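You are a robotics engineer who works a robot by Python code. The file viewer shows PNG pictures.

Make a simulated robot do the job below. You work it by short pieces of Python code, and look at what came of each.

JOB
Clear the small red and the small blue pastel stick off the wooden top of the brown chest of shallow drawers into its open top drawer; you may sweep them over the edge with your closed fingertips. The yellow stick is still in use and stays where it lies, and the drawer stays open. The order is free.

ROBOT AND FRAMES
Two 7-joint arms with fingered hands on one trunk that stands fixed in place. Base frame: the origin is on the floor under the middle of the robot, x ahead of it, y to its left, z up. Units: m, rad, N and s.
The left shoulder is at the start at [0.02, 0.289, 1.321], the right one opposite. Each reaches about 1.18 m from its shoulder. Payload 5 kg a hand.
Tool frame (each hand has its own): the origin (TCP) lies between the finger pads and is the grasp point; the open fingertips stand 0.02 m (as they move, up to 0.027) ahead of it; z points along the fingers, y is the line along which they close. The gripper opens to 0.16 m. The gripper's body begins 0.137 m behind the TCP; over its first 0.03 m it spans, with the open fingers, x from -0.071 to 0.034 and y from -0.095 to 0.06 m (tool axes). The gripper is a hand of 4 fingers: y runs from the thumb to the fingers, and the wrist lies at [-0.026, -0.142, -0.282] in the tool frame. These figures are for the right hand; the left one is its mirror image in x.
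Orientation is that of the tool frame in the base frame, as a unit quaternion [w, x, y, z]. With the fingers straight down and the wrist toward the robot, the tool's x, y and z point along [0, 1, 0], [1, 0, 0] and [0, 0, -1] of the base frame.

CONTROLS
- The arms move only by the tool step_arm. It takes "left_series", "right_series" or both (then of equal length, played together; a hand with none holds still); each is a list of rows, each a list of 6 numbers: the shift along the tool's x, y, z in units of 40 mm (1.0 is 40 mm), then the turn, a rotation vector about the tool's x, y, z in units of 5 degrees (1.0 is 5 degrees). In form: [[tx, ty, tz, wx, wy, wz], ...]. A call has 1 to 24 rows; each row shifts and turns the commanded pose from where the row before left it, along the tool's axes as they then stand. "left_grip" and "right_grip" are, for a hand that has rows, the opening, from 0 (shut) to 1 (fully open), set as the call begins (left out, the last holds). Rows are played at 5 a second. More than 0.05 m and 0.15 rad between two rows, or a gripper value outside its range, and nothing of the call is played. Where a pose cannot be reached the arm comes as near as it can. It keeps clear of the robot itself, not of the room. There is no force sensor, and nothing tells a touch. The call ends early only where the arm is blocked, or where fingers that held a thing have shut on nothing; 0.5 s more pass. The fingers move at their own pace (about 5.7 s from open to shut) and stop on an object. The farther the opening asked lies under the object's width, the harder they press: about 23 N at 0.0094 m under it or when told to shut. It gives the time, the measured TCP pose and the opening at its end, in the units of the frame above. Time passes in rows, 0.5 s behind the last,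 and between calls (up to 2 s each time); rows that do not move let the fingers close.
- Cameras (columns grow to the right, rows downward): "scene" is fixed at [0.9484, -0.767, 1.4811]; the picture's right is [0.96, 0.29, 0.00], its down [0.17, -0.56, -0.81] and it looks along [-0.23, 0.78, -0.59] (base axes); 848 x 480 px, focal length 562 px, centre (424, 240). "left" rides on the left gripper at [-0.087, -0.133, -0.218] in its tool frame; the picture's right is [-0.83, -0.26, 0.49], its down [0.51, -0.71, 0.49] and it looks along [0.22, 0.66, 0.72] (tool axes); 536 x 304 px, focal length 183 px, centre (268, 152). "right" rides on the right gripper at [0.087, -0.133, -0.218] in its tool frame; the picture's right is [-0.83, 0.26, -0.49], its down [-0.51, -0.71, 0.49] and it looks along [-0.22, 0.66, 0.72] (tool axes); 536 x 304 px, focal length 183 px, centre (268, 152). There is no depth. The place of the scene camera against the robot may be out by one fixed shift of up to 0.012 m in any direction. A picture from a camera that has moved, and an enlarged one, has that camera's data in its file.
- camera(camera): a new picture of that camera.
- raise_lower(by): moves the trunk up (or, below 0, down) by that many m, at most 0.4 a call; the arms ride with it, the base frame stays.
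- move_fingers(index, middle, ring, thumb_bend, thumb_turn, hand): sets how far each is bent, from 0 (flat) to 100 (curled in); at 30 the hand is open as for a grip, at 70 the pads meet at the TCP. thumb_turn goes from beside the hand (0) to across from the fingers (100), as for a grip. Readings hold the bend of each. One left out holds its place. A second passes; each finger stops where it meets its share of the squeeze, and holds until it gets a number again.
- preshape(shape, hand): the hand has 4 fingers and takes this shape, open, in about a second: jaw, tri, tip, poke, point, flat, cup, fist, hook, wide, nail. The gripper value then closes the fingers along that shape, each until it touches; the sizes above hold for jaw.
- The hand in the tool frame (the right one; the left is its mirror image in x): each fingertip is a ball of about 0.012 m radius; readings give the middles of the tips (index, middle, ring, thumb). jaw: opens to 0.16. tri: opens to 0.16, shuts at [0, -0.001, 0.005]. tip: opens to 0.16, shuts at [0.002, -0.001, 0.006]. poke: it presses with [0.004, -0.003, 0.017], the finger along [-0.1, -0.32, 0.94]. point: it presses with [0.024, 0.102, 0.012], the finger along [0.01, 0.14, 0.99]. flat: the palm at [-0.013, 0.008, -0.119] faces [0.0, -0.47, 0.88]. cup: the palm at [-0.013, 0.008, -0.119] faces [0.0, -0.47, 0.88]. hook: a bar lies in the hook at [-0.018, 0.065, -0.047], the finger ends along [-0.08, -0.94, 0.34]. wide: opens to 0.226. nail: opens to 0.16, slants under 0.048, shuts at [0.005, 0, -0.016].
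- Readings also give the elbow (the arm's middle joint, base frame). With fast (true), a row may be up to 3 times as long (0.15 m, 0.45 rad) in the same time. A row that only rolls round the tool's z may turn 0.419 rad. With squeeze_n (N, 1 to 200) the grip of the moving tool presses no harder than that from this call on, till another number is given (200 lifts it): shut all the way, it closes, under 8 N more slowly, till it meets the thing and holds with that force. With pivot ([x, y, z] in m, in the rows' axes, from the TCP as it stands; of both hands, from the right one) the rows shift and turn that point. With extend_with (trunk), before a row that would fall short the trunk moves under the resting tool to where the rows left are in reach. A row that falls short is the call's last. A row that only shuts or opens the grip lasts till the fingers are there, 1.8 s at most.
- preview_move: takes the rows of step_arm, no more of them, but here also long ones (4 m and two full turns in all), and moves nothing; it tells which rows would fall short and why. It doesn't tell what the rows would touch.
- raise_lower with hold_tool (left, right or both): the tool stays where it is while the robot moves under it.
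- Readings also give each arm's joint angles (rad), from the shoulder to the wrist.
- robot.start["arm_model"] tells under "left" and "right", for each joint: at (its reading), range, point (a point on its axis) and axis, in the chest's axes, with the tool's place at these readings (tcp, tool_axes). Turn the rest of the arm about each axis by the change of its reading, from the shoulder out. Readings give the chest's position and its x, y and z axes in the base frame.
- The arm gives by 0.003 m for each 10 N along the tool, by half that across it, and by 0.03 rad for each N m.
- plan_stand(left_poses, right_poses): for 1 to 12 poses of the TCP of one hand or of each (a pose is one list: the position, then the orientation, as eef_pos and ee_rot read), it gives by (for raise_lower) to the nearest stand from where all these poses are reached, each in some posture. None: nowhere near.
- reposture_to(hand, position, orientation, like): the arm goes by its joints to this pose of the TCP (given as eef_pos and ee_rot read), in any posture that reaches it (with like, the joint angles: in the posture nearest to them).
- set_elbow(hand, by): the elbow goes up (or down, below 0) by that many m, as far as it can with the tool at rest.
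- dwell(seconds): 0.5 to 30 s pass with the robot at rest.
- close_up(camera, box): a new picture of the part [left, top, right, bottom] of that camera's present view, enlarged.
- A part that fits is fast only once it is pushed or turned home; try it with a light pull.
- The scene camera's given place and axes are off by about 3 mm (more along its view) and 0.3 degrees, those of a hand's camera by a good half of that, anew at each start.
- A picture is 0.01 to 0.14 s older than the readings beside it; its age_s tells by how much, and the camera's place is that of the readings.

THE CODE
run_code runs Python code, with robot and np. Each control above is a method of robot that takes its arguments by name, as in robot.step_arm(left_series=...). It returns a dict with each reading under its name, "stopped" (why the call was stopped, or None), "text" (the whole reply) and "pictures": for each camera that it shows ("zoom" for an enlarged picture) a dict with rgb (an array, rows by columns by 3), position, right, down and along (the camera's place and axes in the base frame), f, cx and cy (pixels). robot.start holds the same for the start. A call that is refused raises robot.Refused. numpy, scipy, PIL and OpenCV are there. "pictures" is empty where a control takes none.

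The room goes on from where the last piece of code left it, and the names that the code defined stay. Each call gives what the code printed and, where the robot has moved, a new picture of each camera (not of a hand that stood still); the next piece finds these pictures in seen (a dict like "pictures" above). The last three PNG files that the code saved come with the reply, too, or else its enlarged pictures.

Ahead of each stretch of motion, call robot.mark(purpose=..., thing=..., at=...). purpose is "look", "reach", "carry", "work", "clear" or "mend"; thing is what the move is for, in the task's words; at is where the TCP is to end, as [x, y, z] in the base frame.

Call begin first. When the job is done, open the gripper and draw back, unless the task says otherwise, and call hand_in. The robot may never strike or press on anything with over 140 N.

Request:
begin()

```text
The code runs in /workdir/runs/start0.
time_s: 0.0
left_eef_pos: [0.8, 0.2526, 1.1423]
left_ee_rot: [-0.001, 0.707, 0.707, 0.0]
left_gripper_width: 0.1598
left_shape: jaw
left_bend: [30.0, 30.0, 30.0, 30.0, 97.0]
left_fingertips: [[-0.0107, 0.0913, 0.0047], [0.0187, 0.0917, 0.0057], [0.0475, 0.0933, -0.0006], [0.0003, -0.0936, 0.0031]]
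left_joint angles: [2.525, -0.005, 0.016, 1.642, -0.063, -0.23, 0.072]
left_elbow: [0.3062, 0.283, 1.6638]
right_eef_pos: [0.6842, -0.3029, 1.1163]
right_ee_rot: [-0.001, 0.707, 0.707, -0.001]
right_gripper_width: 0.1596
right_shape: jaw
right_bend: [30.0, 30.0, 30.0, 30.0, 97.0]
right_fingertips: [[0.0109, 0.0906, 0.0048], [-0.0191, 0.0921, 0.0064], [-0.0481, 0.0926, -0.0003], [0.0004, -0.0932, 0.0027]]
right_joint angles: [2.688, 0.077, -0.038, 2.018, -0.014, -0.016, -0.073]
right_elbow: [0.2446, -0.3253, 1.7067]
trunk travel left (down, up): [-0.323, 0.367]
chest position: [0.0089, -0.0005, 1.3211]
chest axes: [[1.0, 0.0, -0.0078], [0.0, 1.0, 0.0003], [0.0078, -0.0003, 1.0]]
at 0 s; pictures: scene, right, left
```

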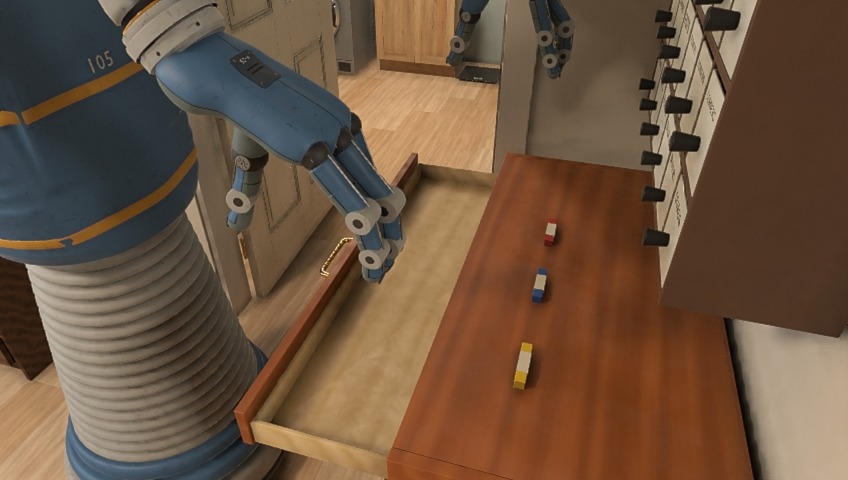

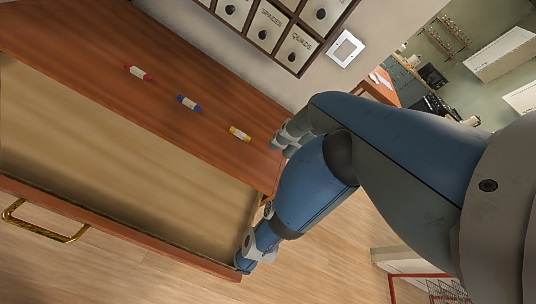

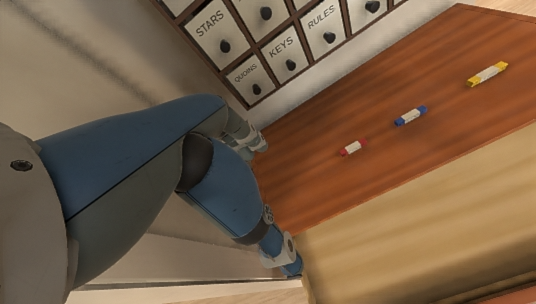

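```python
from PIL import Image
print(robot.start.keys())
P0=robot.start['pictures']
for k,p in P0.items():
    print(k,{a:(b if a!='rgb' else b.shape) for a,b in p.items()})
    Image.fromarray(p['rgb']).resize((p['rgb'].shape[1]*2,p['rgb'].shape[0]*2),Image.LANCZOS).save(f's0_{k}.png')
print(robot.start['arm_model'])
```

```text
dict_keys(['stopped', 'text', 'time_s', 'left_eef_pos', 'left_ee_rot', 'left_gripper_width', 'left_shape', 'left_bend', 'left_fingertips', 'left_joint angles', 'left_elbow', 'right_eef_pos', 'right_ee_rot', 'right_gripper_width', 'right_shape', 'right_bend', 'right_fingertips', 'right_joint angles', 'right_elbow', 'trunk travel left (down, up)', 'chest position', 'chest axes', 'pictures', 'arm_model'])
scene {'position': array([ 0.9484, -0.767 ,  1.4811]), 'right': array([0.9582, 0.2862, 0.    ]), 'down': array([ 0.168 , -0.5625, -0.8095]), 'along': array([-0.2317,  0.7756, -0.5871]), 'f': 562.1, 'cx': 424.0, 'cy': 240.0, 'age_s': 0.069, 'rgb': (480, 848, 3)}
right {'position': array([ 0.5493, -0.2156,  1.336 ]), 'right': array([ 0.2598, -0.8342,  0.4865]), 'down': array([-0.7096, -0.5067, -0.4897]), 'along': array([ 0.655 , -0.218 , -0.7236]), 'f': 182.6, 'cx': 268.0, 'cy': 152.0, 'age_s': 0.031, 'rgb': (304, 536, 3)}
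left {'position': array([0.6689, 0.1657, 1.361 ]), 'right': array([-0.2599, -0.8339, -0.4868]), 'down': array([-0.7097,  0.5068, -0.4894]), 'along': array([ 0.6549,  0.2182, -0.7235]), 'f': 182.6, 'cx': 268.0, 'cy': 152.0, 'age_s': 0.019, 'rgb': (304, 536, 3)}
{'left': {'at': [2.52497, -0.00593, 0.01658, 1.6427, -0.06336, -0.23021, 0.07208], 'range': [[-1.15192, 2.96706], [-0.40143, 2.56563], [-2.56563, 2.56563], [0.03491, 2.51327], [-2.86234, 2.86234], [-2.00713, 2.00713], [-3.00197, 3.00197]], 'point': [[0.0097, 0.2087, 0.0009], [0.0097, 0.2895, 0.0009], [0.0864, 0.2888, 0.111], [0.2938, 0.2864, 0.348], [0.4182, 0.2841, 0.2917], [0.6363, 0.2795, 0.1151], [0.6701, 0.2795, 0.0716]], 'axis': [[0.0, -1.0, 0.0003], [-0.8203, 0.0002, 0.5719], [-0.5719, 0.0056, -0.8203], [0.0169, 0.9998, -0.005], [-0.7769, 0.0163, 0.6294], [-0.0567, -0.9974, -0.0442], [-0.6133, -0.0001, 0.7899]], 'slides': [False, False, False, False, False, False, False], 'tcp': [0.7828, 0.2531, -0.1648], 'tool_axes': [[-0.0002, 1.0, -0.0001], [0.9999, 0.0002, 0.0145], [0.0145, 0.0, -0.9999]]}, 'right': {'at': [2.68781, 0.07714, -0.03787, 2.01725, -0.01309, -0.01658, -0.07278], 'range': [[-1.15192, 2.96706], [-0.40143, 2.56563], [-2.56563, 2.56563], [0.03491, 2.51327], [-2.86234, 2.86234], [-2.00713, 2.00713], [-3.00197, 3.00197]], 'point': [[0.0097, -0.2078, 0.0011], [0.0097, -0.2886, 0.0011], [0.0674, -0.2989, 0.1218], [0.2332, -0.3242, 0.3884], [0.3428, -0.3273, 0.307], [0.5186, -0.3277, 0.0882], [0.5524, -0.3277, 0.0448]], 'axis': [[0.0, -1.0, 0.0003], [0.9022, -0.0001, -0.4313], [0.4301, -0.0767, 0.8995], [0.0674, 0.9963, 0.0527], [0.6264, -0.0011, -0.7795], [-0.0572, -0.9974, -0.0445], [0.6134, 0.0001, -0.7898]], 'slides': [False, False, False, False, False, False, False], 'tcp': [0.6652, -0.3013, -0.1916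], 'tool_axes': [[-0.0002, 1.0, -0.0001], [0.9999, 0.0002, 0.0146], [0.0146, -0.0001, -0.9999]]}}
at 0 s; pictures: s0_scene.png, s0_right.png, s0_left.png
```

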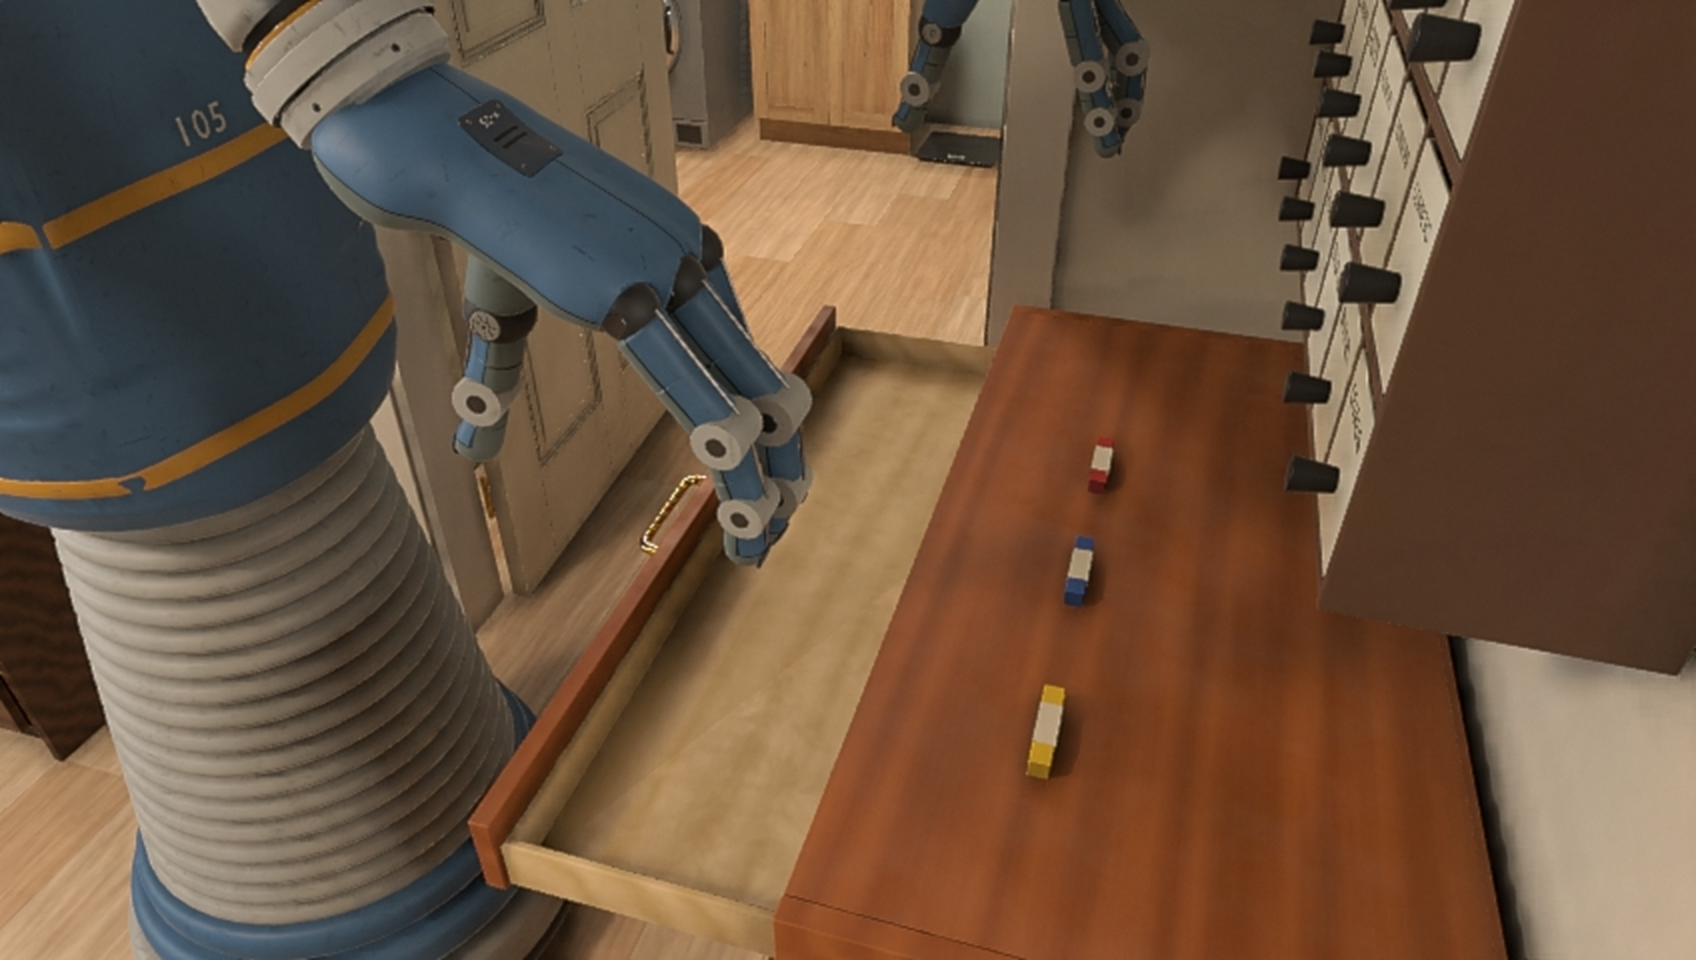

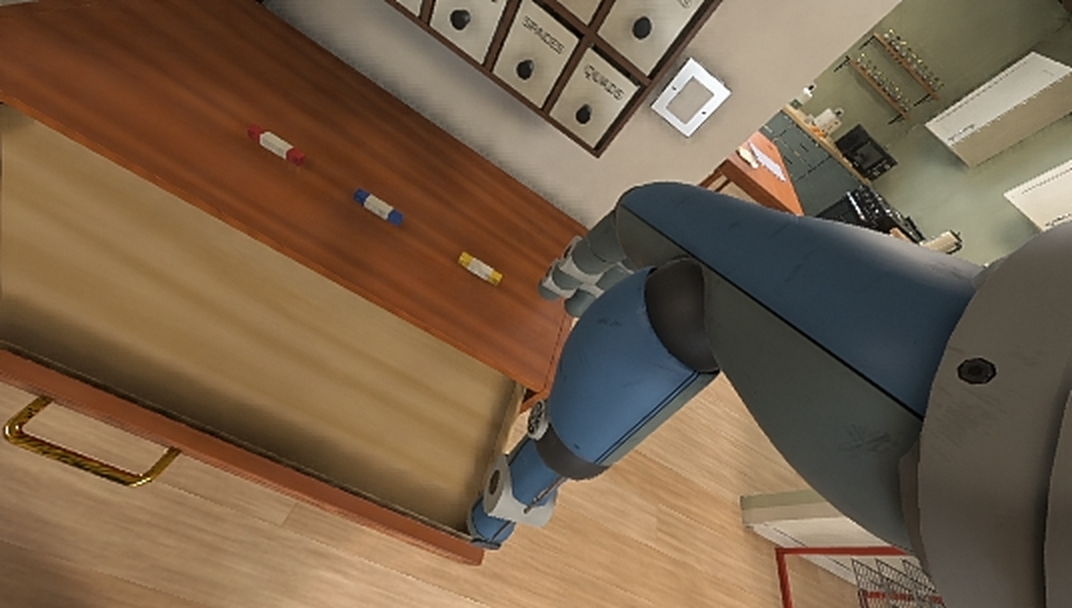

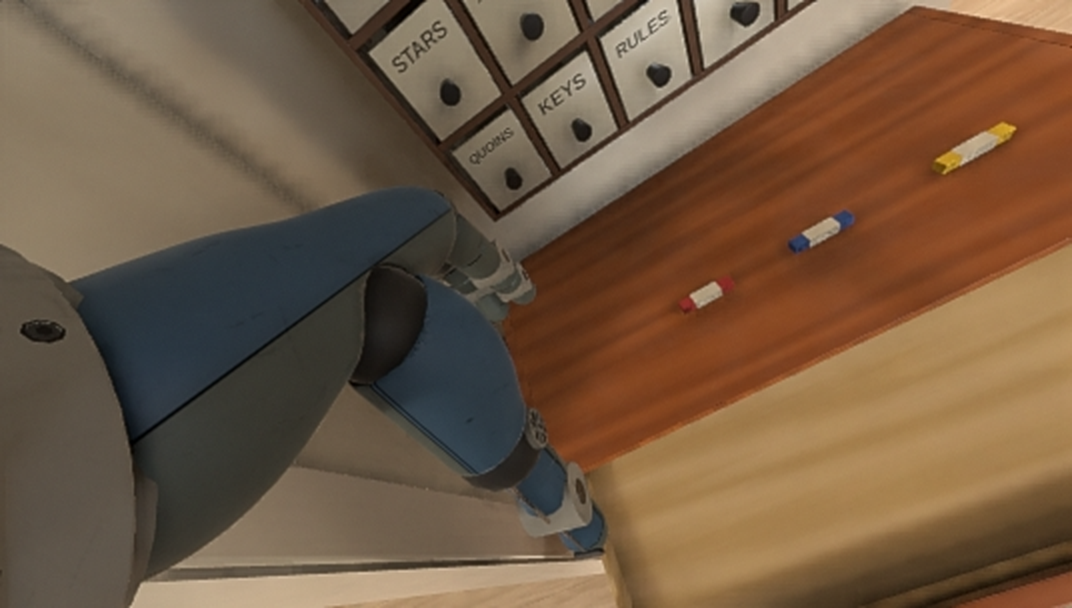

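```python
Z={}
for name,cam,box in [('sc','scene',[470,205,620,400]),('r','right',[110,50,270,155]),('l','left',[325,50,525,170])]:
    r=robot.close_up(camera=cam,box=box)
    p=r['pictures']['zoom']; Z[name]=p
    print(name,{a:(b if a!='rgb' else b.shape) for a,b in p.items()})
    Image.fromarray(p['rgb']).save(f'z_{name}.png')
```

```text
sc {'position': array([ 0.9484, -0.767 ,  1.4811]), 'right': array([0.9582, 0.2862, 0.    ]), 'down': array([ 0.168 , -0.5625, -0.8095]), 'along': array([-0.2317,  0.7756, -0.5871]), 'f': 1383.5, 'cx': 126.2, 'cy': 86.2, 'age_s': 0.069, 'rgb': (480, 848, 3)}
r {'position': array([ 0.5493, -0.2156,  1.336 ]), 'right': array([ 0.2598, -0.8342,  0.4865]), 'down': array([-0.7096, -0.5067, -0.4897]), 'along': array([ 0.655 , -0.218 , -0.7236]), 'f': 528.8, 'cx': 493.8, 'cy': 295.3, 'age_s': 0.031, 'rgb': (304, 536, 3)}
l {'position': array([0.6689, 0.1657, 1.361 ]), 'right': array([-0.2599, -0.8339, -0.4868]), 'down': array([-0.7097,  0.5068, -0.4894]), 'along': array([ 0.6549,  0.2182, -0.7235]), 'f': 462.7, 'cx': -129.7, 'cy': 258.4, 'age_s': 0.019, 'rgb': (304, 536, 3)}
at 0 s; pictures: z_sc.png, z_r.png, z_l.png
```

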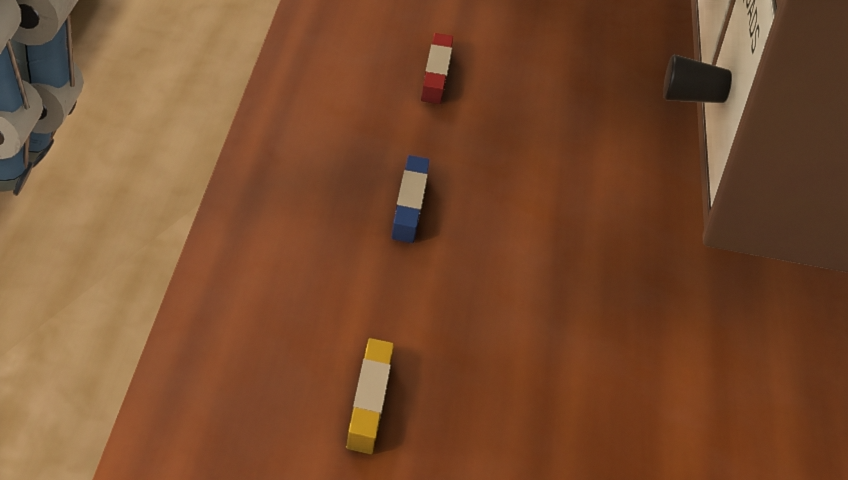

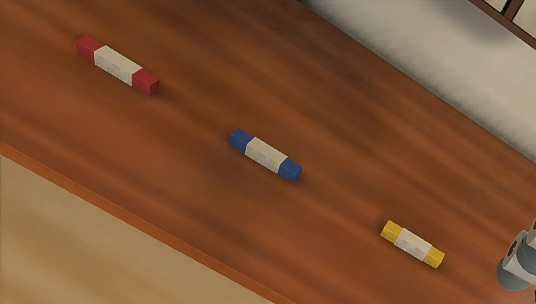

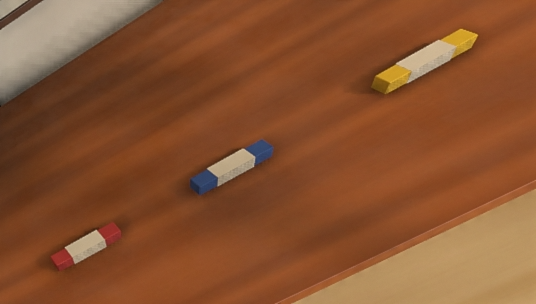

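```python
def ray(p,u,v):
    d=p['along']+p['right']*(u-p['cx'])/p['f']+p['down']*(v-p['cy'])/p['f']
    return np.array(p['position']),d/np.linalg.norm(d)
def tri(obs):
    A=np.zeros((3,3));b=np.zeros(3);rs=[ray(*o) for o in obs]
    for o,d in rs:
        M=np.eye(3)-np.outer(d,d);A+=M;b+=M@o
    x=np.linalg.solve(A,b)
    return x.round(4),[round(float(np.linalg.norm(np.cross(x-o,d))),4) for o,d in rs]
def onz(p,u,v,z):
    o,d=ray(p,u,v);return (o+d*(z-o[2])/d[2]).round(4)
def proj(p,X):
    d=np.array(X)-p['position'];w=d@p['along']
    return np.array([p['cx']+p['f']*(d@p['right'])/w,p['cy']+p['f']*(d@p['down'])/w])
for n,a,b,c in [('red',(437,68),(117,66),(86,246)),('blue',(410.5,198.5),(265,154),(232,166.5)),('yellow',(370,396),(412.5,244),(425,61))]:
    print(n,tri([(Z['sc'],*a),(Z['r'],*b),(Z['l'],*c)]),tri([(Z['r'],*b),(Z['l'],*c)]))
ZZ={}
for name,cam,box in [('red','scene',[510,208,595,256]),('blue','scene',[497,262,582,310]),('yel','scene',[475,338,574,394])]:
    r=robot.close_up(camera=cam,box=box)
    p=r['pictures']['zoom']; ZZ[name]=p
    print(name,p['f'],p['cx'],p['cy'])
    Image.fromarray(p['rgb']).save(f'zz_{name}.png')
```

```text
red (array([0.9323, 0.0771, 0.9108]), [0.0041, 0.0025, 0.0019]) (array([0.9324, 0.0779, 0.9136]), [0.0003, 0.0003])
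blue (array([ 0.9323, -0.0723,  0.9115]), [0.0048, 0.0042, 0.0011]) (array([ 0.9309, -0.0703,  0.9168]), [0.0004, 0.0004])
yellow (array([ 0.9325, -0.242 ,  0.9109]), [0.005, 0.0046, 0.0012]) (array([ 0.9306, -0.2381,  0.9168]), [0.0004, 0.0004])
red 5607.4 -858.0 319.8
blue 5607.4 -728.3 -218.9
yel 4814.5 -436.8 -839.3
at 0 s; pictures: zz_red.png, zz_blue.png, zz_yel.png
```

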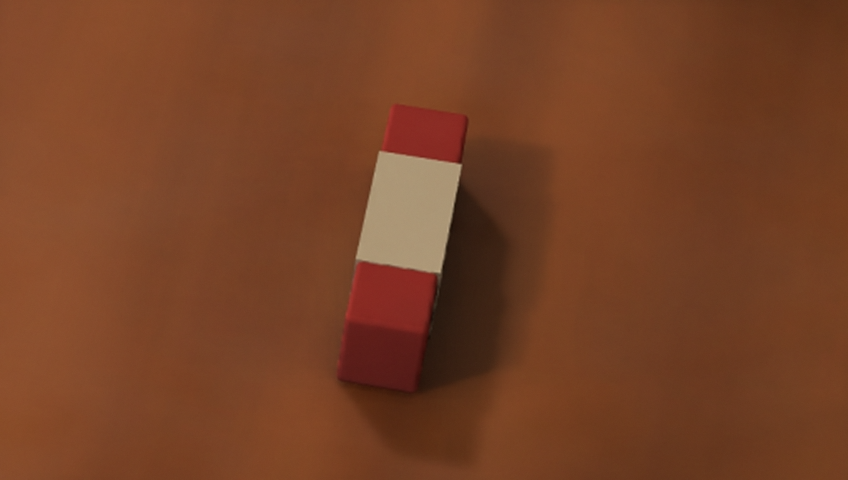

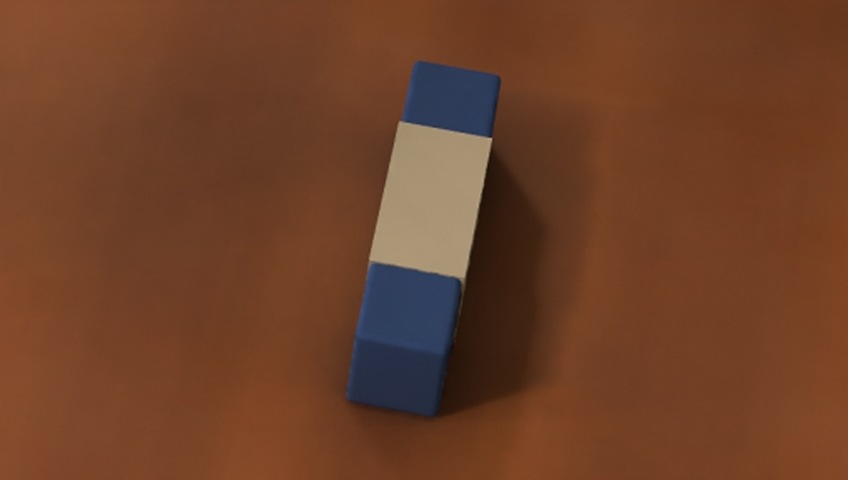

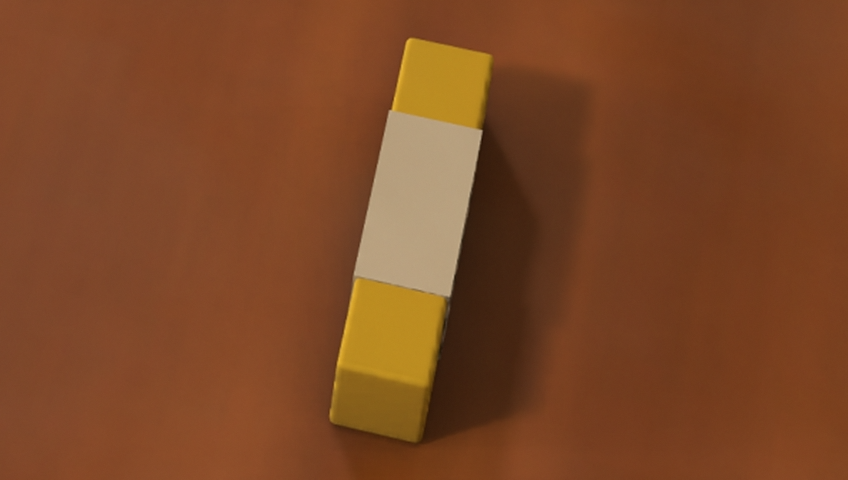

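```python
import cv2
C={'red':[0.932,0.078,0.915],'blue':[0.931,-0.070,0.916],'yel':[0.931,-0.238,0.916]}
H={}
for cam in ['right','left']:
    ims=[]
    for n,X in C.items():
        u,v=proj(P0[cam],X)
        r=robot.close_up(camera=cam,box=[int(u-30),int(v-17),int(u+30),int(v+17)])
        p=r['pictures']['zoom'];H[cam,n]=p;ims.append(p['rgb'])
    Image.fromarray(np.vstack(ims)).save(f'h_{cam}.png')
```

```text
at 0 s; pictures: h_right.png, h_left.png
```

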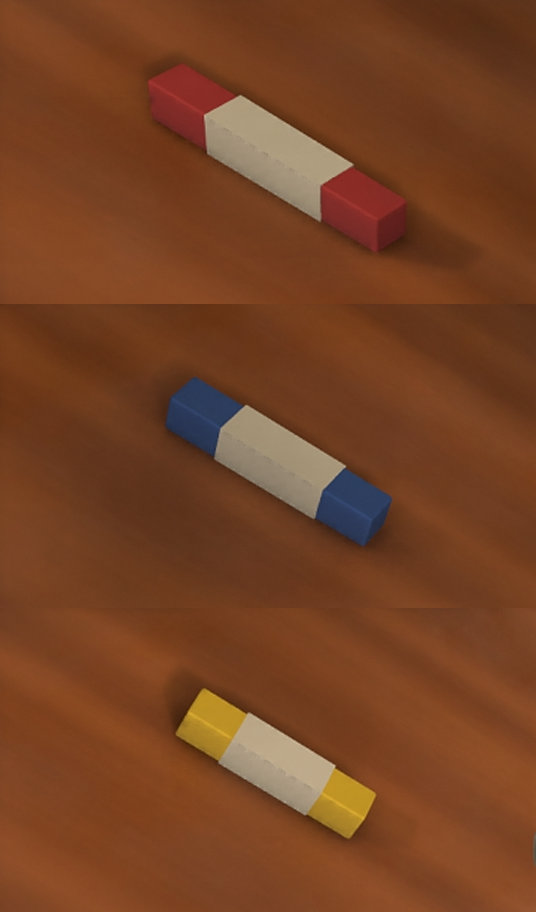

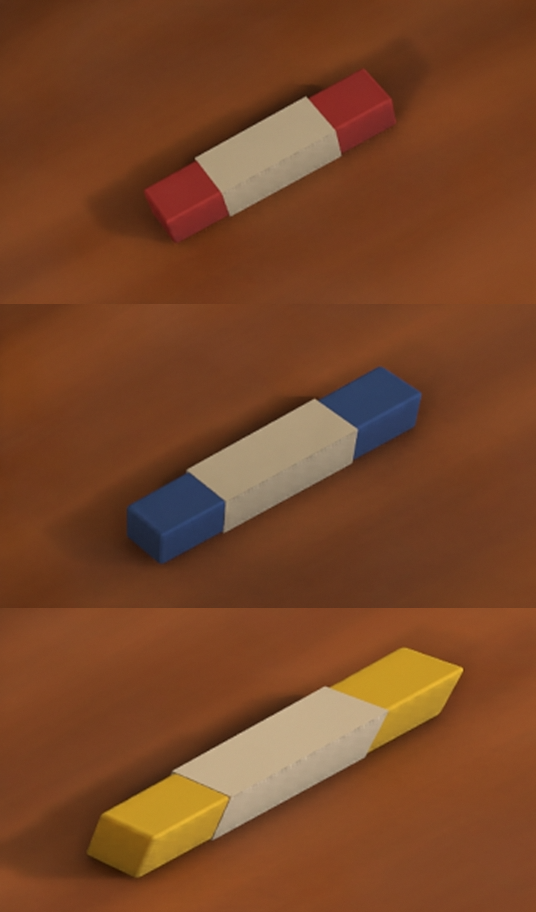

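```python
D={'red':([(240,96),(205,115),(353,165),(321,186),(207,152),(320,221)],[(195,158),(221,190),(307,96),(335,128),(230,216),(341,155)],[(462,164),(380,151),(440,272),(356,260)],0),
'blue':([(246,405),(221,428),(345,466),(322,490),(215,459),(315,518)],[(187,470),(225,502),(315,399),(357,430),(224,532),(353,461)],[(492,138),(399,121),(465,278),(369,261)],304),
'yel':([(249,713),(232,738),(335,766),(320,791),(219,762),(306,815)],[(173,771),(230,797),(327,686),(388,712),(213,839),(366,757)],[(482,130),(389,110),(450,296),(354,276)],608)}
for n,(R_,L_,S_,off) in D.items():
    for i in range(6):
        o=[(H['right',n],R_[i][0],R_[i][1]-off),(H['left',n],L_[i][0],L_[i][1]-off)]
        print(n,i,tri(o), tri(o+[(ZZ[n],*S_[i])]) if i<4 else '')
S=P0['scene'];R0=P0['right'];L0=P0['left']
for z in [0.90,0.908]:
  print('z',z)
  for nm,uv in [('top front far',(507,153.5)),('top front near',(392.5,447)),('top back near',(724,320)),('top back near2',(753,478)),('top far side',(651,172))]:
    print(nm,onz(S,*uv,z))
  print('R edge',onz(R0,0,47,z),onz(R0,262,190,z),onz(R0,271,194,z),'back',onz(R0,130,0,z),onz(R0,290,112,z))
  print('L edge',onz(L0,300,232,z),onz(L0,535,119,z),'back',onz(L0,458,3,z),onz(L0,265,131,z))
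print('cab near bottom corner',tri([(S,660,304),(R0,299,78)]))
print('knob near',tri([(S,644,237),(R0,291,58)]))
print('knob far',tri([(S,640,84),(L0,257,91)]))
print('drawer front near top', tri([(S,235,412),(R0,241,281)]))
```

```text
red 0 (array([0.941 , 0.0957, 0.9188]), [0.0007, 0.0007]) (array([0.9399, 0.0949, 0.9175]), [0.0024, 0.0013, 0.0035])
red 1 (array([0.927 , 0.0955, 0.919 ]), [0.0005, 0.0005]) (array([0.9257, 0.0946, 0.9178]), [0.0023, 0.0016, 0.0038])
red 2 (array([0.9406, 0.0606, 0.9194]), [0.0006, 0.0006]) (array([0.9397, 0.0598, 0.9178]), [0.0025, 0.0013, 0.0036])
red 3 (array([0.9269, 0.0606, 0.919 ]), [0.0004, 0.0004]) (array([0.9256, 0.0596, 0.9177]), [0.0024, 0.0017, 0.0039])
red 4 (array([0.9264, 0.0957, 0.9054]), [0.001, 0.001]) 
red 5 (array([0.9264, 0.0609, 0.9054]), [0.0007, 0.0007]) 
blue 0 (array([ 0.9405, -0.0533,  0.9197]), [0.0006, 0.0006]) (array([ 0.9399, -0.0545,  0.9176]), [0.0028, 0.0012, 0.0039])
blue 1 (array([ 0.9265, -0.0532,  0.9194]), [0.0008, 0.0008]) (array([ 0.9255, -0.0544,  0.9175]), [0.003, 0.0013, 0.0041])
blue 2 (array([ 0.9402, -0.088 ,  0.9201]), [0.0005, 0.0005]) (array([ 0.9399, -0.0894,  0.9175]), [0.0029, 0.0012, 0.004])
blue 3 (array([ 0.926 , -0.0879,  0.9199]), [0.0007, 0.0007]) (array([ 0.9255, -0.0893,  0.9174]), [0.0031, 0.0012, 0.0042])
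blue 4 (array([ 0.9262, -0.0535,  0.9057]), [0.0007, 0.0007]) 
blue 5 (array([ 0.9259, -0.0883,  0.9066]), [0.0007, 0.0007]) 
yel 0 (array([ 0.9399, -0.2218,  0.9208]), [0.0004, 0.0004]) (array([ 0.94  , -0.224 ,  0.9177]), [0.0033, 0.0012, 0.0043])
yel 1 (array([ 0.9254, -0.2211,  0.9213]), [0.0005, 0.0005]) (array([ 0.9256, -0.2237,  0.9177]), [0.0036, 0.0012, 0.0047])
yel 2 (array([ 0.9392, -0.256 ,  0.9217]), [0.0002, 0.0002]) (array([ 0.9399, -0.2588,  0.9178]), [0.0035, 0.0012, 0.0044])
yel 3 (array([ 0.9248, -0.2552,  0.9221]), [0.0006, 0.0006]) (array([ 0.9257, -0.2585,  0.9176]), [0.0041, 0.0009, 0.0048])
yel 4 (array([ 0.9253, -0.2217,  0.9075]), [0.0005, 0.0005]) 
yel 5 (array([ 0.925 , -0.2562,  0.9076]), [0.0005, 0.0005]) 
z 0.9
top front far [0.8026 0.3693 0.9   ]
top front near [ 0.8017 -0.4044  0.9   ]
top back near [ 1.1996 -0.0651  0.9   ]
top back near2 [ 1.1985 -0.3265  0.9   ]
top far side [1.1087 0.3725 0.9   ]
R edge [0.8064 0.2738 0.9   ] [ 0.8077 -0.369   0.9   ] [ 0.8104 -0.3989  0.9   ] back [1.2185 0.3164 0.9   ] [ 1.2073 -0.3778  0.9   ]
L edge [0.8034 0.2982 0.9   ] [ 0.8069 -0.2083  0.9   ] back [ 1.2037 -0.4243  0.9   ] [1.1869 0.2871 0.9   ]
z 0.908
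top front far [0.8046 0.3536 0.908 ]
top front near [ 0.8037 -0.4094  0.908 ]
top back near [ 1.1962 -0.0748  0.908 ]
top back near2 [ 1.1951 -0.3325  0.908 ]
top far side [1.1065 0.3568 0.908 ]
R edge [0.8017 0.2649 0.908 ] [ 0.803  -0.3662  0.908 ] [ 0.8056 -0.3956  0.908 ] back [1.2063 0.3067 0.908 ] [ 1.1953 -0.3748  0.908 ]
L edge [0.801  0.2959 0.908 ] [ 0.8045 -0.2018  0.908 ] back [ 1.1944 -0.414   0.908 ] [1.178 0.285 0.908]
cab near bottom corner (array([ 1.0569, -0.2978,  1.1037]), [0.0049, 0.0049])
knob near (array([ 1.0327, -0.246 ,  1.1442]), [0.0036, 0.0036])
knob far (array([1.0334, 0.205 , 1.1452]), [0.0024, 0.0024])
drawer front near top (array([ 0.5913, -0.3995,  0.8803]), [0.0051, 0.0051])
at 0 s; pictures: none, as the robot has not moved
```

```python
from scipy.spatial.transform import Rotation as Rot, Slerp
def q2R(q): return Rot.from_quat([q[1],q[2],q[3],q[0]])
def R2q(R): q=R.as_quat(); return [q[3],q[0],q[1],q[2]]
Rdown=Rot.from_matrix(np.array([[0,1,0],[1,0,0],[0,0,-1.]]).T)
def ori(yaw,tilt): return Rot.from_euler('y',-tilt,degrees=True)*Rot.from_euler('z',yaw,degrees=True)*Rdown
def rows(p0,R0_,poses):
    out=[];p,R=np.array(p0),R0_
    for pn,Rn in poses:
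        out.append([float(a) for a in np.r_[R.inv().apply(np.array(pn)-p)/0.04,(R.inv()*Rn).as_rotvec(degrees=True)/5]]);p,R=np.array(pn),Rn
    return out
st=robot.start
print('door',onz(S,258,296,0),onz(S,335,205,0),'wall',onz(L0,300,285,0.0))
for hand,yaw,ys in [('left',-67,(0.077,-0.072)),('right',67,(-0.072,0.077))]:
  for tilt in (20,25,30):
    Rw=ori(yaw,tilt)
    poses=[([0.96,ys[0],0.965],Rw),([0.968,ys[0],0.925],Rw),([0.80,ys[0],0.925],Rw),([0.968,ys[1],0.96],Rw),([0.968,ys[1],0.925],Rw),([0.80,ys[1],0.925],Rw)]
    r=robot.preview_move(**{hand+'_series':rows(st[hand+'_eef_pos'],q2R(st[hand+'_ee_rot']),poses)})
    print(hand,tilt,Rw.apply([0,0,1]).round(2),r['text'])
print(r.keys())
```

```text
door [-0.1561  0.6416  0.    ] [-0.1386  1.345   0.    ] wall [0.7769 0.681  0.    ]
left 20 [ 0.34 -0.   -0.94] every row is in reach
left fingertips at the last pose, as now bent (base frame): [[0.825, -0.16, 0.931], [0.852, -0.149, 0.94], [0.875, -0.139, 0.955], [0.767, 0.013, 0.912]]
left 25 [ 0.42 -0.   -0.91] every row is in reach
left fingertips at the last pose, as now bent (base frame): [[0.825, -0.16, 0.933], [0.851, -0.149, 0.944], [0.873, -0.139, 0.961], [0.768, 0.013, 0.909]]
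left 30 [ 0.5   0.   -0.87] every row is in reach
left fingertips at the last pose, as now bent (base frame): [[0.824, -0.16, 0.935], [0.849, -0.149, 0.949], [0.869, -0.139, 0.967], [0.77, 0.013, 0.906]]
right 20 [ 0.34  0.   -0.94] every row is in reach
right fingertips at the last pose, as now bent (base frame): [[0.823, 0.166, 0.932], [0.85, 0.156, 0.941], [0.873, 0.145, 0.956], [0.764, -0.007, 0.912]]
right 25 [ 0.42  0.   -0.91] every row is in reach
right fingertips at the last pose, as now bent (base frame): [[0.823, 0.166, 0.934], [0.848, 0.156, 0.945], [0.87, 0.145, 0.962], [0.766, -0.007, 0.909]]
right 30 [ 0.5  -0.   -0.87] every row is in reach
right fingertips at the last pose, as now bent (base frame): [[0.822, 0.167, 0.936], [0.847, 0.156, 0.949], [0.867, 0.145, 0.968], [0.768, -0.007, 0.907]]
dict_keys(['stopped', 'text', 'every row is in reach', 'right fingertips at the last pose, as now bent (base frame)', 'pictures'])
at 0 s; pictures: scene
```

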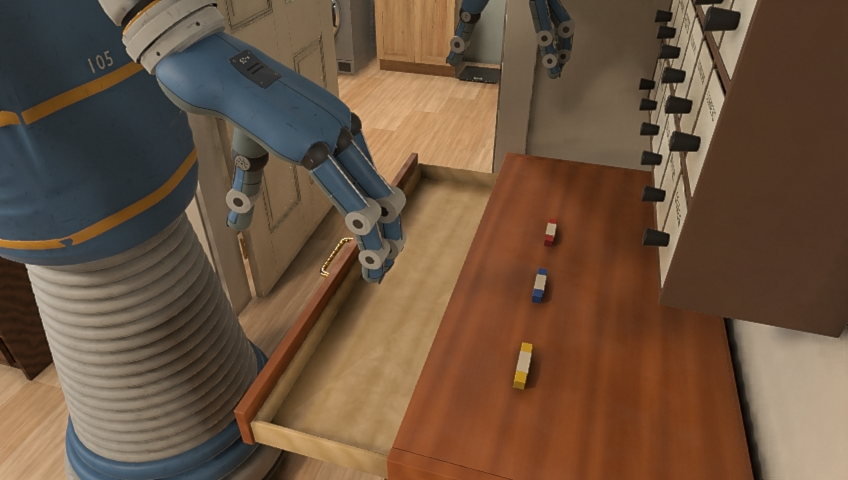

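```python
import itertools
Rw=ori(-67,22)
p0=np.array(st['left_eef_pos']);Rs=q2R(st['left_ee_rot'])
p1=np.array([0.958,0.077,0.96])
def sm(t): t=np.clip(t,0,1); return t*t*(3-2*t)
sl=Slerp([0,1],Rot.concatenate([Rs,Rw]))
N=24
path=[(p0+(p1-p0)*sm(i/N),sl(sm(i/N/0.9))) for i in range(1,N+1)]
for i,(p,R) in enumerate(path):
    f=min(1,(i+1)*0.2/5.7)
    ymax=0.117-(0.117-0.07)*f
    pts=np.array(list(itertools.product(np.linspace(-0.039,0.08,4),np.linspace(-0.107,ymax,6),np.linspace(-0.206,0.027,12))))
    W=p+R.apply(pts)
    d=np.hypot(np.maximum(1.028-W[:,0],0),np.maximum(1.13-W[:,2],0)).min()
    d2=np.hypot(np.maximum(1.055-W[:,0],0),np.maximum(1.10-W[:,2],0)).min()
    if i%2: print(i,p.round(3),round(d,3),round(d2,3))
```

```text
1 [0.803 0.249 1.139] 0.109 0.136
3 [0.812 0.24  1.129] 0.098 0.124
5 [0.825 0.225 1.114] 0.082 0.107
7 [0.841 0.207 1.095] 0.065 0.088
9 [0.859 0.187 1.074] 0.05 0.07
11 [0.879 0.165 1.051] 0.038 0.057
13 [0.899 0.143 1.029] 0.03 0.049
15 [0.917 0.123 1.007] 0.027 0.044
17 [0.933 0.104 0.988] 0.027 0.042
19 [0.946 0.09  0.974] 0.027 0.041
21 [0.955 0.08  0.964] 0.026 0.04
23 [0.958 0.077 0.96 ] 0.027 0.039
at 0 s; pictures: none, as the robot has not moved
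```

```python
path=[]
for i in range(1,N+1):
    s=sm(i/N)
    path.append((p0+(p1-p0)*np.array([s**1.4,s,s]),sl(sm(i/N/0.9))))
robot.mark(purpose='reach',thing='small red pastel stick',at=p1.tolist())
r=robot.step_arm(left_series=rows(p0,Rs,path),left_grip=0.0)
print(r['text'])
cmd=(p1.copy(),Rw)
```

```text
time_s: 6.5
left_eef_pos: [0.9578, 0.0771, 0.9633]
left_ee_rot: [0.04, 0.962, 0.196, 0.186]
left_gripper_width: 0.0
left_shape: jaw
left_bend: [70.0, 71.0, 71.0, 70.0, 100.0]
left_fingertips: [[-0.0105, 0.0091, 0.0068], [0.0188, 0.0065, 0.0061], [0.0489, 0.0086, -0.0003], [0.0017, -0.0126, 0.0041]]
left_joint angles: [1.663, 0.297, 1.038, 0.92, -0.646, -0.44, -1.152]
left_elbow: [0.4546, 0.3905, 1.3436]
right_eef_pos: [0.6843, -0.3027, 1.1166]
right_ee_rot: [-0.001, 0.707, 0.707, -0.001]
right_gripper_width: 0.1596
right_shape: jaw
right_bend: [30.0, 30.0, 30.0, 30.0, 97.0]
right_fingertips: [[0.0109, 0.0906, 0.0048], [-0.0191, 0.0921, 0.0064], [-0.0481, 0.0926, -0.0003], [0.0004, -0.0932, 0.0027]]
right_joint angles: [2.691, 0.077, -0.038, 2.021, -0.012, -0.017, -0.073]
right_elbow: [0.2433, -0.322, 1.7042]
left joints allow a turn about the tool's z of: [0.349, -1.222]
trunk travel left (down, up): [-0.323, 0.367]
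chest position: [0.0112, 0.0004, 1.3196]
chest axes: [[1.0, 0.0, -0.0088], [0.0, 1.0, 0.0005], [0.0088, -0.0005, 1.0]]
at 6 s; pictures: scene, left
```

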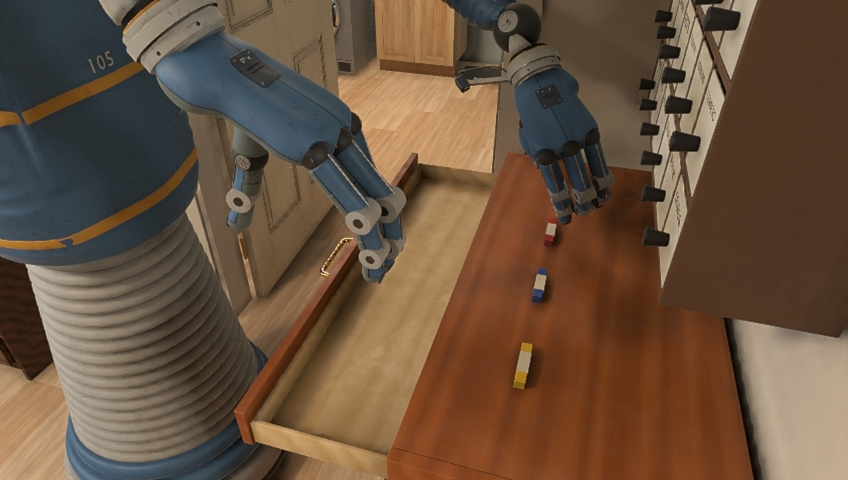

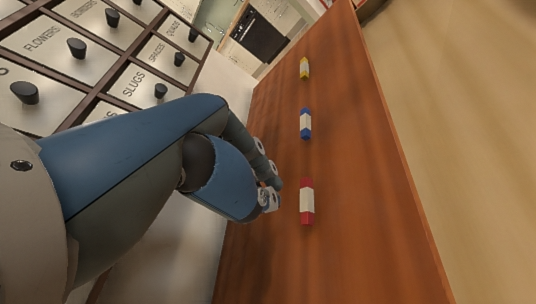

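```python
last=r
def tips(r): 
    return np.array(r['left_eef_pos'])+q2R(r['left_ee_rot']).apply(np.array(r['left_fingertips']))
T=tips(last);print(T.round(4), (Rw.inv()*q2R(last['left_ee_rot'])).as_rotvec().round(4))
A={}
pr=robot.camera(camera='right')['pictures']['right']
for cam,pp,w,h in [('scene',seen['scene'],60,34),('left',seen['left'],60,34),('right',pr,45,26)]:
    u,v=proj(pp,[0.955,0.077,0.94])
    p=robot.close_up(camera=cam,box=[int(u-w),int(v-h),int(u+w),int(v+h)])['pictures']['zoom'];A[cam]=p
    im=cv2.resize(p['rgb'],None,fx=2,fy=2,interpolation=cv2.INTER_CUBIC)
    for t in T:
        c=proj(p,t)*2;rad=2*p['f']*0.012/((t-p['position'])@p['along'])
        cv2.circle(im,(int(c[0]),int(c[1])),int(rad),(0,255,0),1)
    Image.fromarray(im).save(f'a_{cam}.png')
```

```text
[[0.9547 0.0646 0.9548]
 [0.9785 0.0785 0.965 ]
 [1.0026 0.0884 0.9816]
 [0.9562 0.0893 0.9582]] [-0.0033 -0.0027 -0.0013]
at 6 s; pictures: a_scene.png, a_left.png, a_right.png
```

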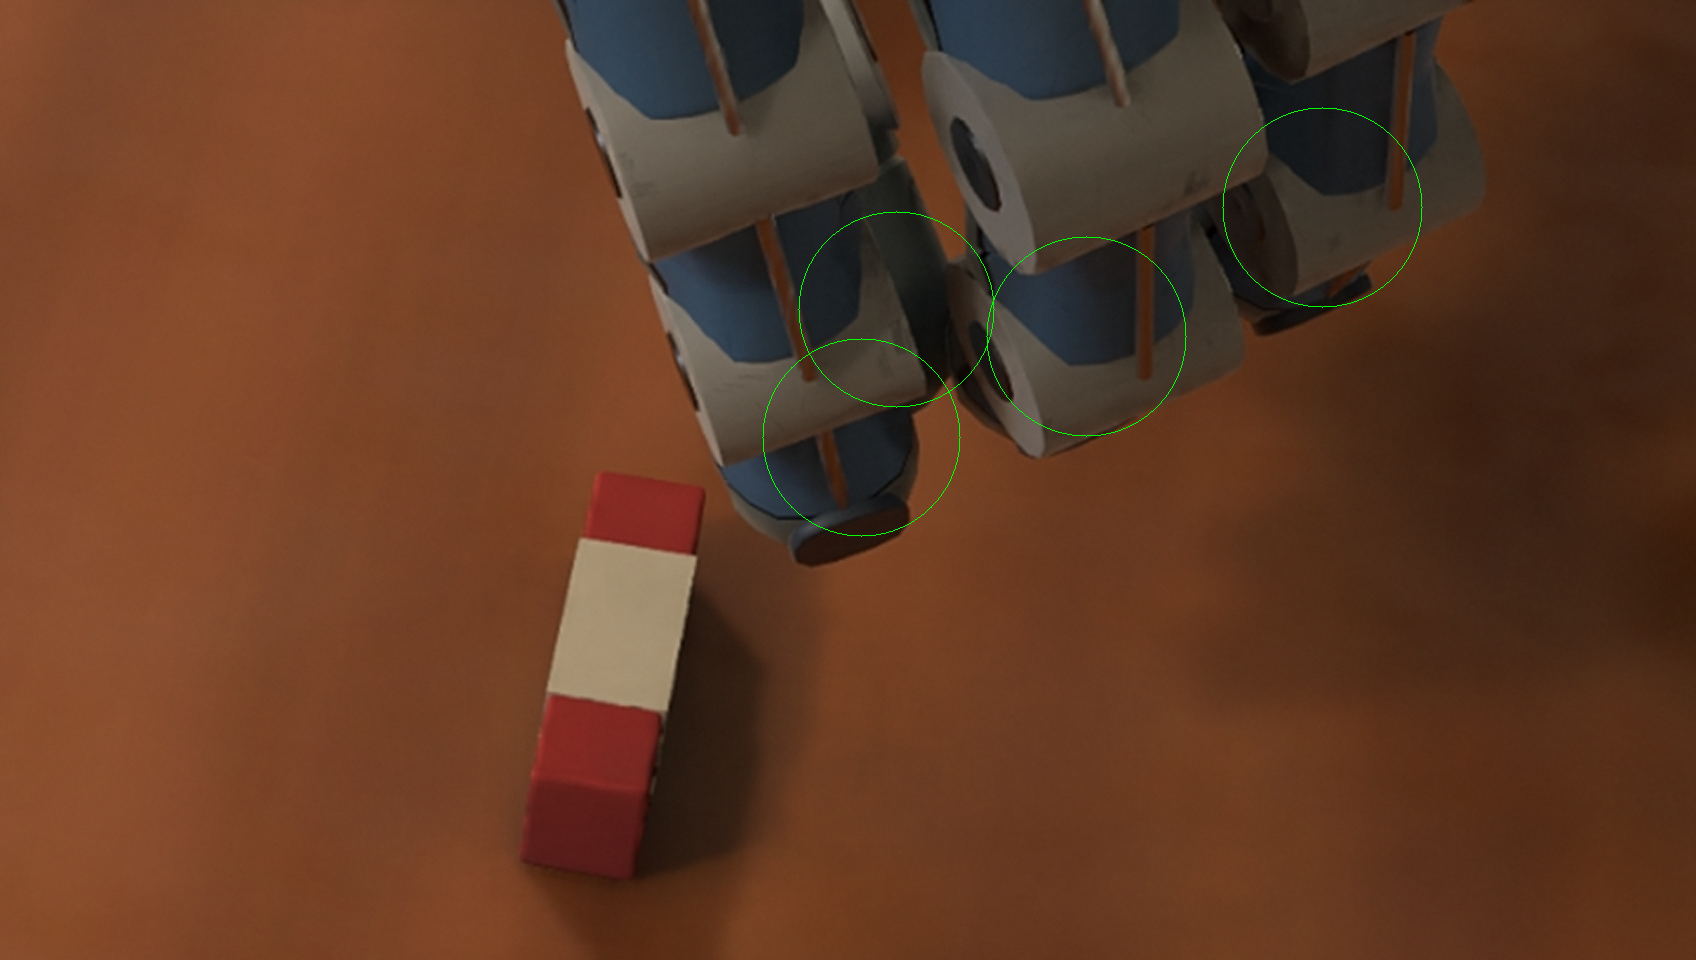

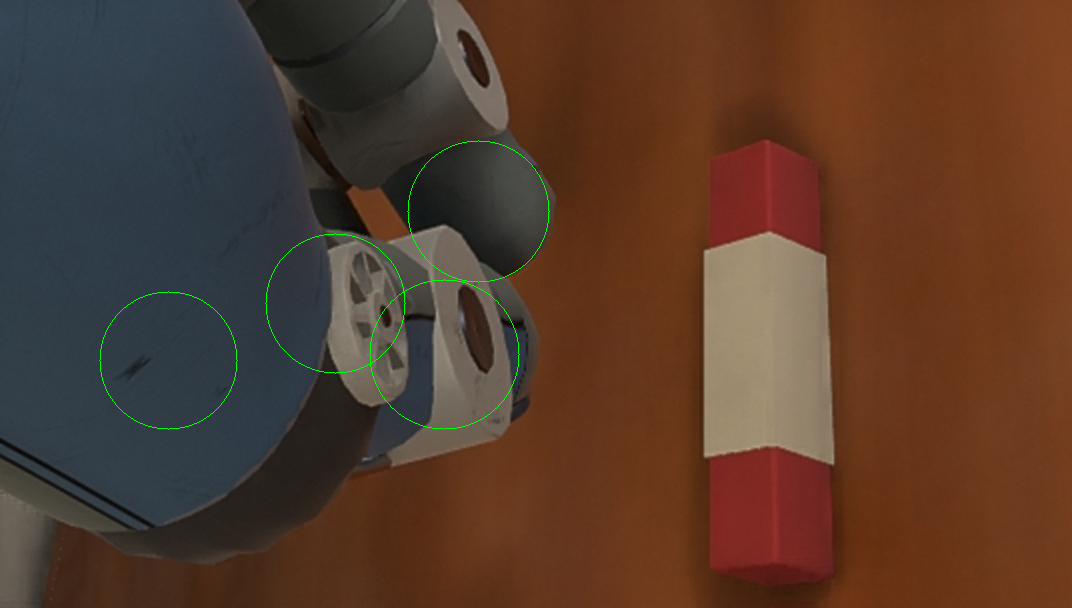

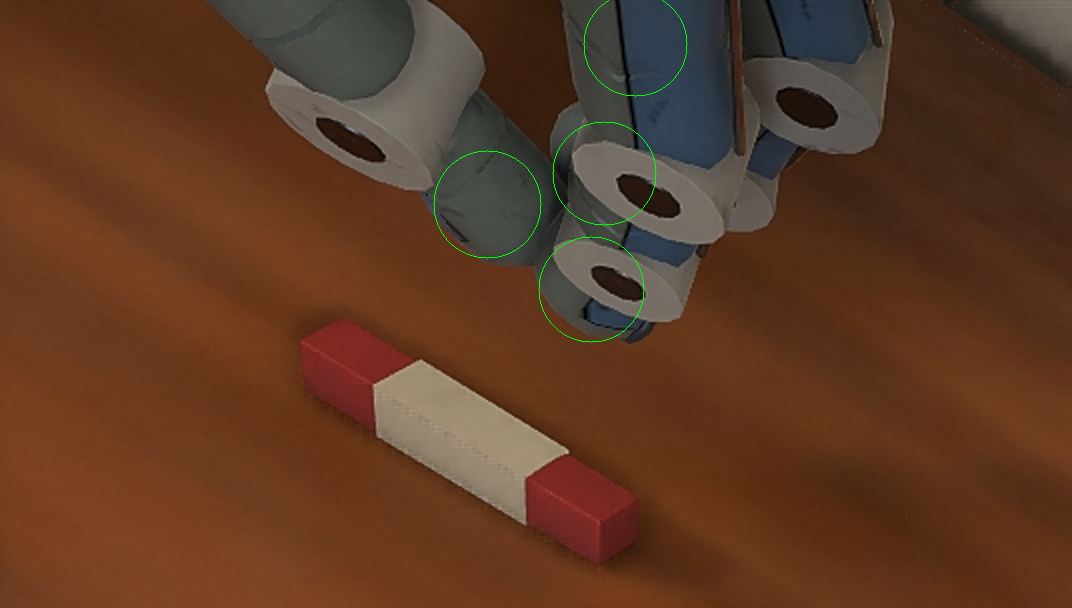

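```python
LN=[(705,458),(776,446),(704,251),(770,232),(834,464),(826,255)]
RN=[(421,360),(374,385),(569,451),(526,478),(377,436),(526,524)]
R_,L_,S_,off=D['red']
for i in range(6):
    a=(A['left'],LN[i][0]/2,LN[i][1]/2);b=(H['left','red'],*L_[i]);c=(A['right'],RN[i][0]/2,RN[i][1]/2)
    print(i,tri([a,b]),tri([a,c]),tri([a,b,c]))
print('nail',tri([(A['scene'],803/2,563/2),(A['right'],632/2,342/2),(A['left'],556/2,198/2)]),tri([(A['right'],632/2,342/2),(A['left'],556/2,198/2)]))
print(A['left']['position'],A['left']['along'])
```

```text
0 (array([0.9482, 0.0945, 0.9063]), [0.0006, 0.0006]) (array([0.9431, 0.0975, 0.9151]), [0.0019, 0.0019]) (array([0.9422, 0.0967, 0.916 ]), [0.0021, 0.0012, 0.002])
1 (array([0.9368, 0.0932, 0.9017]), [0.0003, 0.0003]) (array([0.9284, 0.0975, 0.9153]), [0.0022, 0.0022]) (array([0.9279, 0.0966, 0.9161]), [0.0026, 0.0014, 0.002])
2 (array([0.9478, 0.0583, 0.9071]), [0.0005, 0.0005]) (array([0.9429, 0.0622, 0.9155]), [0.0018, 0.0018]) (array([0.9421, 0.0614, 0.9162]), [0.0021, 0.0013, 0.0019])
3 (array([0.9348, 0.0574, 0.9046]), [0.0, 0.0]) (array([0.9283, 0.0622, 0.9155]), [0.002, 0.002]) (array([0.9278, 0.0614, 0.9161]), [0.0024, 0.0013, 0.0019])
4 (array([0.9342, 0.094 , 0.8901]), [0.0004, 0.0004]) (array([0.928 , 0.0973, 0.9015]), [0.002, 0.002]) (array([0.9273, 0.0966, 0.9022]), [0.0022, 0.0011, 0.002])
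5 (array([0.9336, 0.0579, 0.8911]), [0.0, 0.0]) (array([0.9279, 0.0622, 0.9018]), [0.0022, 0.0022]) (array([0.9273, 0.0616, 0.9025]), [0.0024, 0.0011, 0.0022])
nail (array([0.9529, 0.0569, 0.9424]), [0.0028, 0.005, 0.0028]) (array([0.9559, 0.0574, 0.9414]), [0.0036, 0.0036])
[0.7542 0.1658 1.1167] [ 0.6943 -0.5202 -0.4973]
at 6 s; pictures: none, as the robot has not moved
```

```python
B={}
ims=[]
for n in ['blue','yel']:
    u,v=proj(seen['left'],C[n])
    p=robot.close_up(camera='left',box=[int(u-39),int(v-22),int(u+39),int(v+22)])['pictures']['zoom'];B[n]=p;ims.append(p['rgb'])
Image.fromarray(cv2.resize(np.vstack(ims),None,fx=2,fy=2,interpolation=cv2.INTER_CUBIC)).save('b.png')
print(q2R(last['left_ee_rot']).inv().apply(A['left']['position']-np.array(last['left_eef_pos'])), Rs.inv().apply(L0['position']-p0))
print(A['right']['position'],R0['position'],A['right']['along'],R0['along'])
```

```text
[-0.08661606 -0.13235716 -0.21870403] [-0.08659071 -0.13140929 -0.21863704]
[ 0.5496 -0.2155  1.3365] [ 0.5493 -0.2156  1.336 ] [ 0.6542 -0.2176 -0.7244] [ 0.655  -0.218  -0.7236]
at 6 s; pictures: b.png
```

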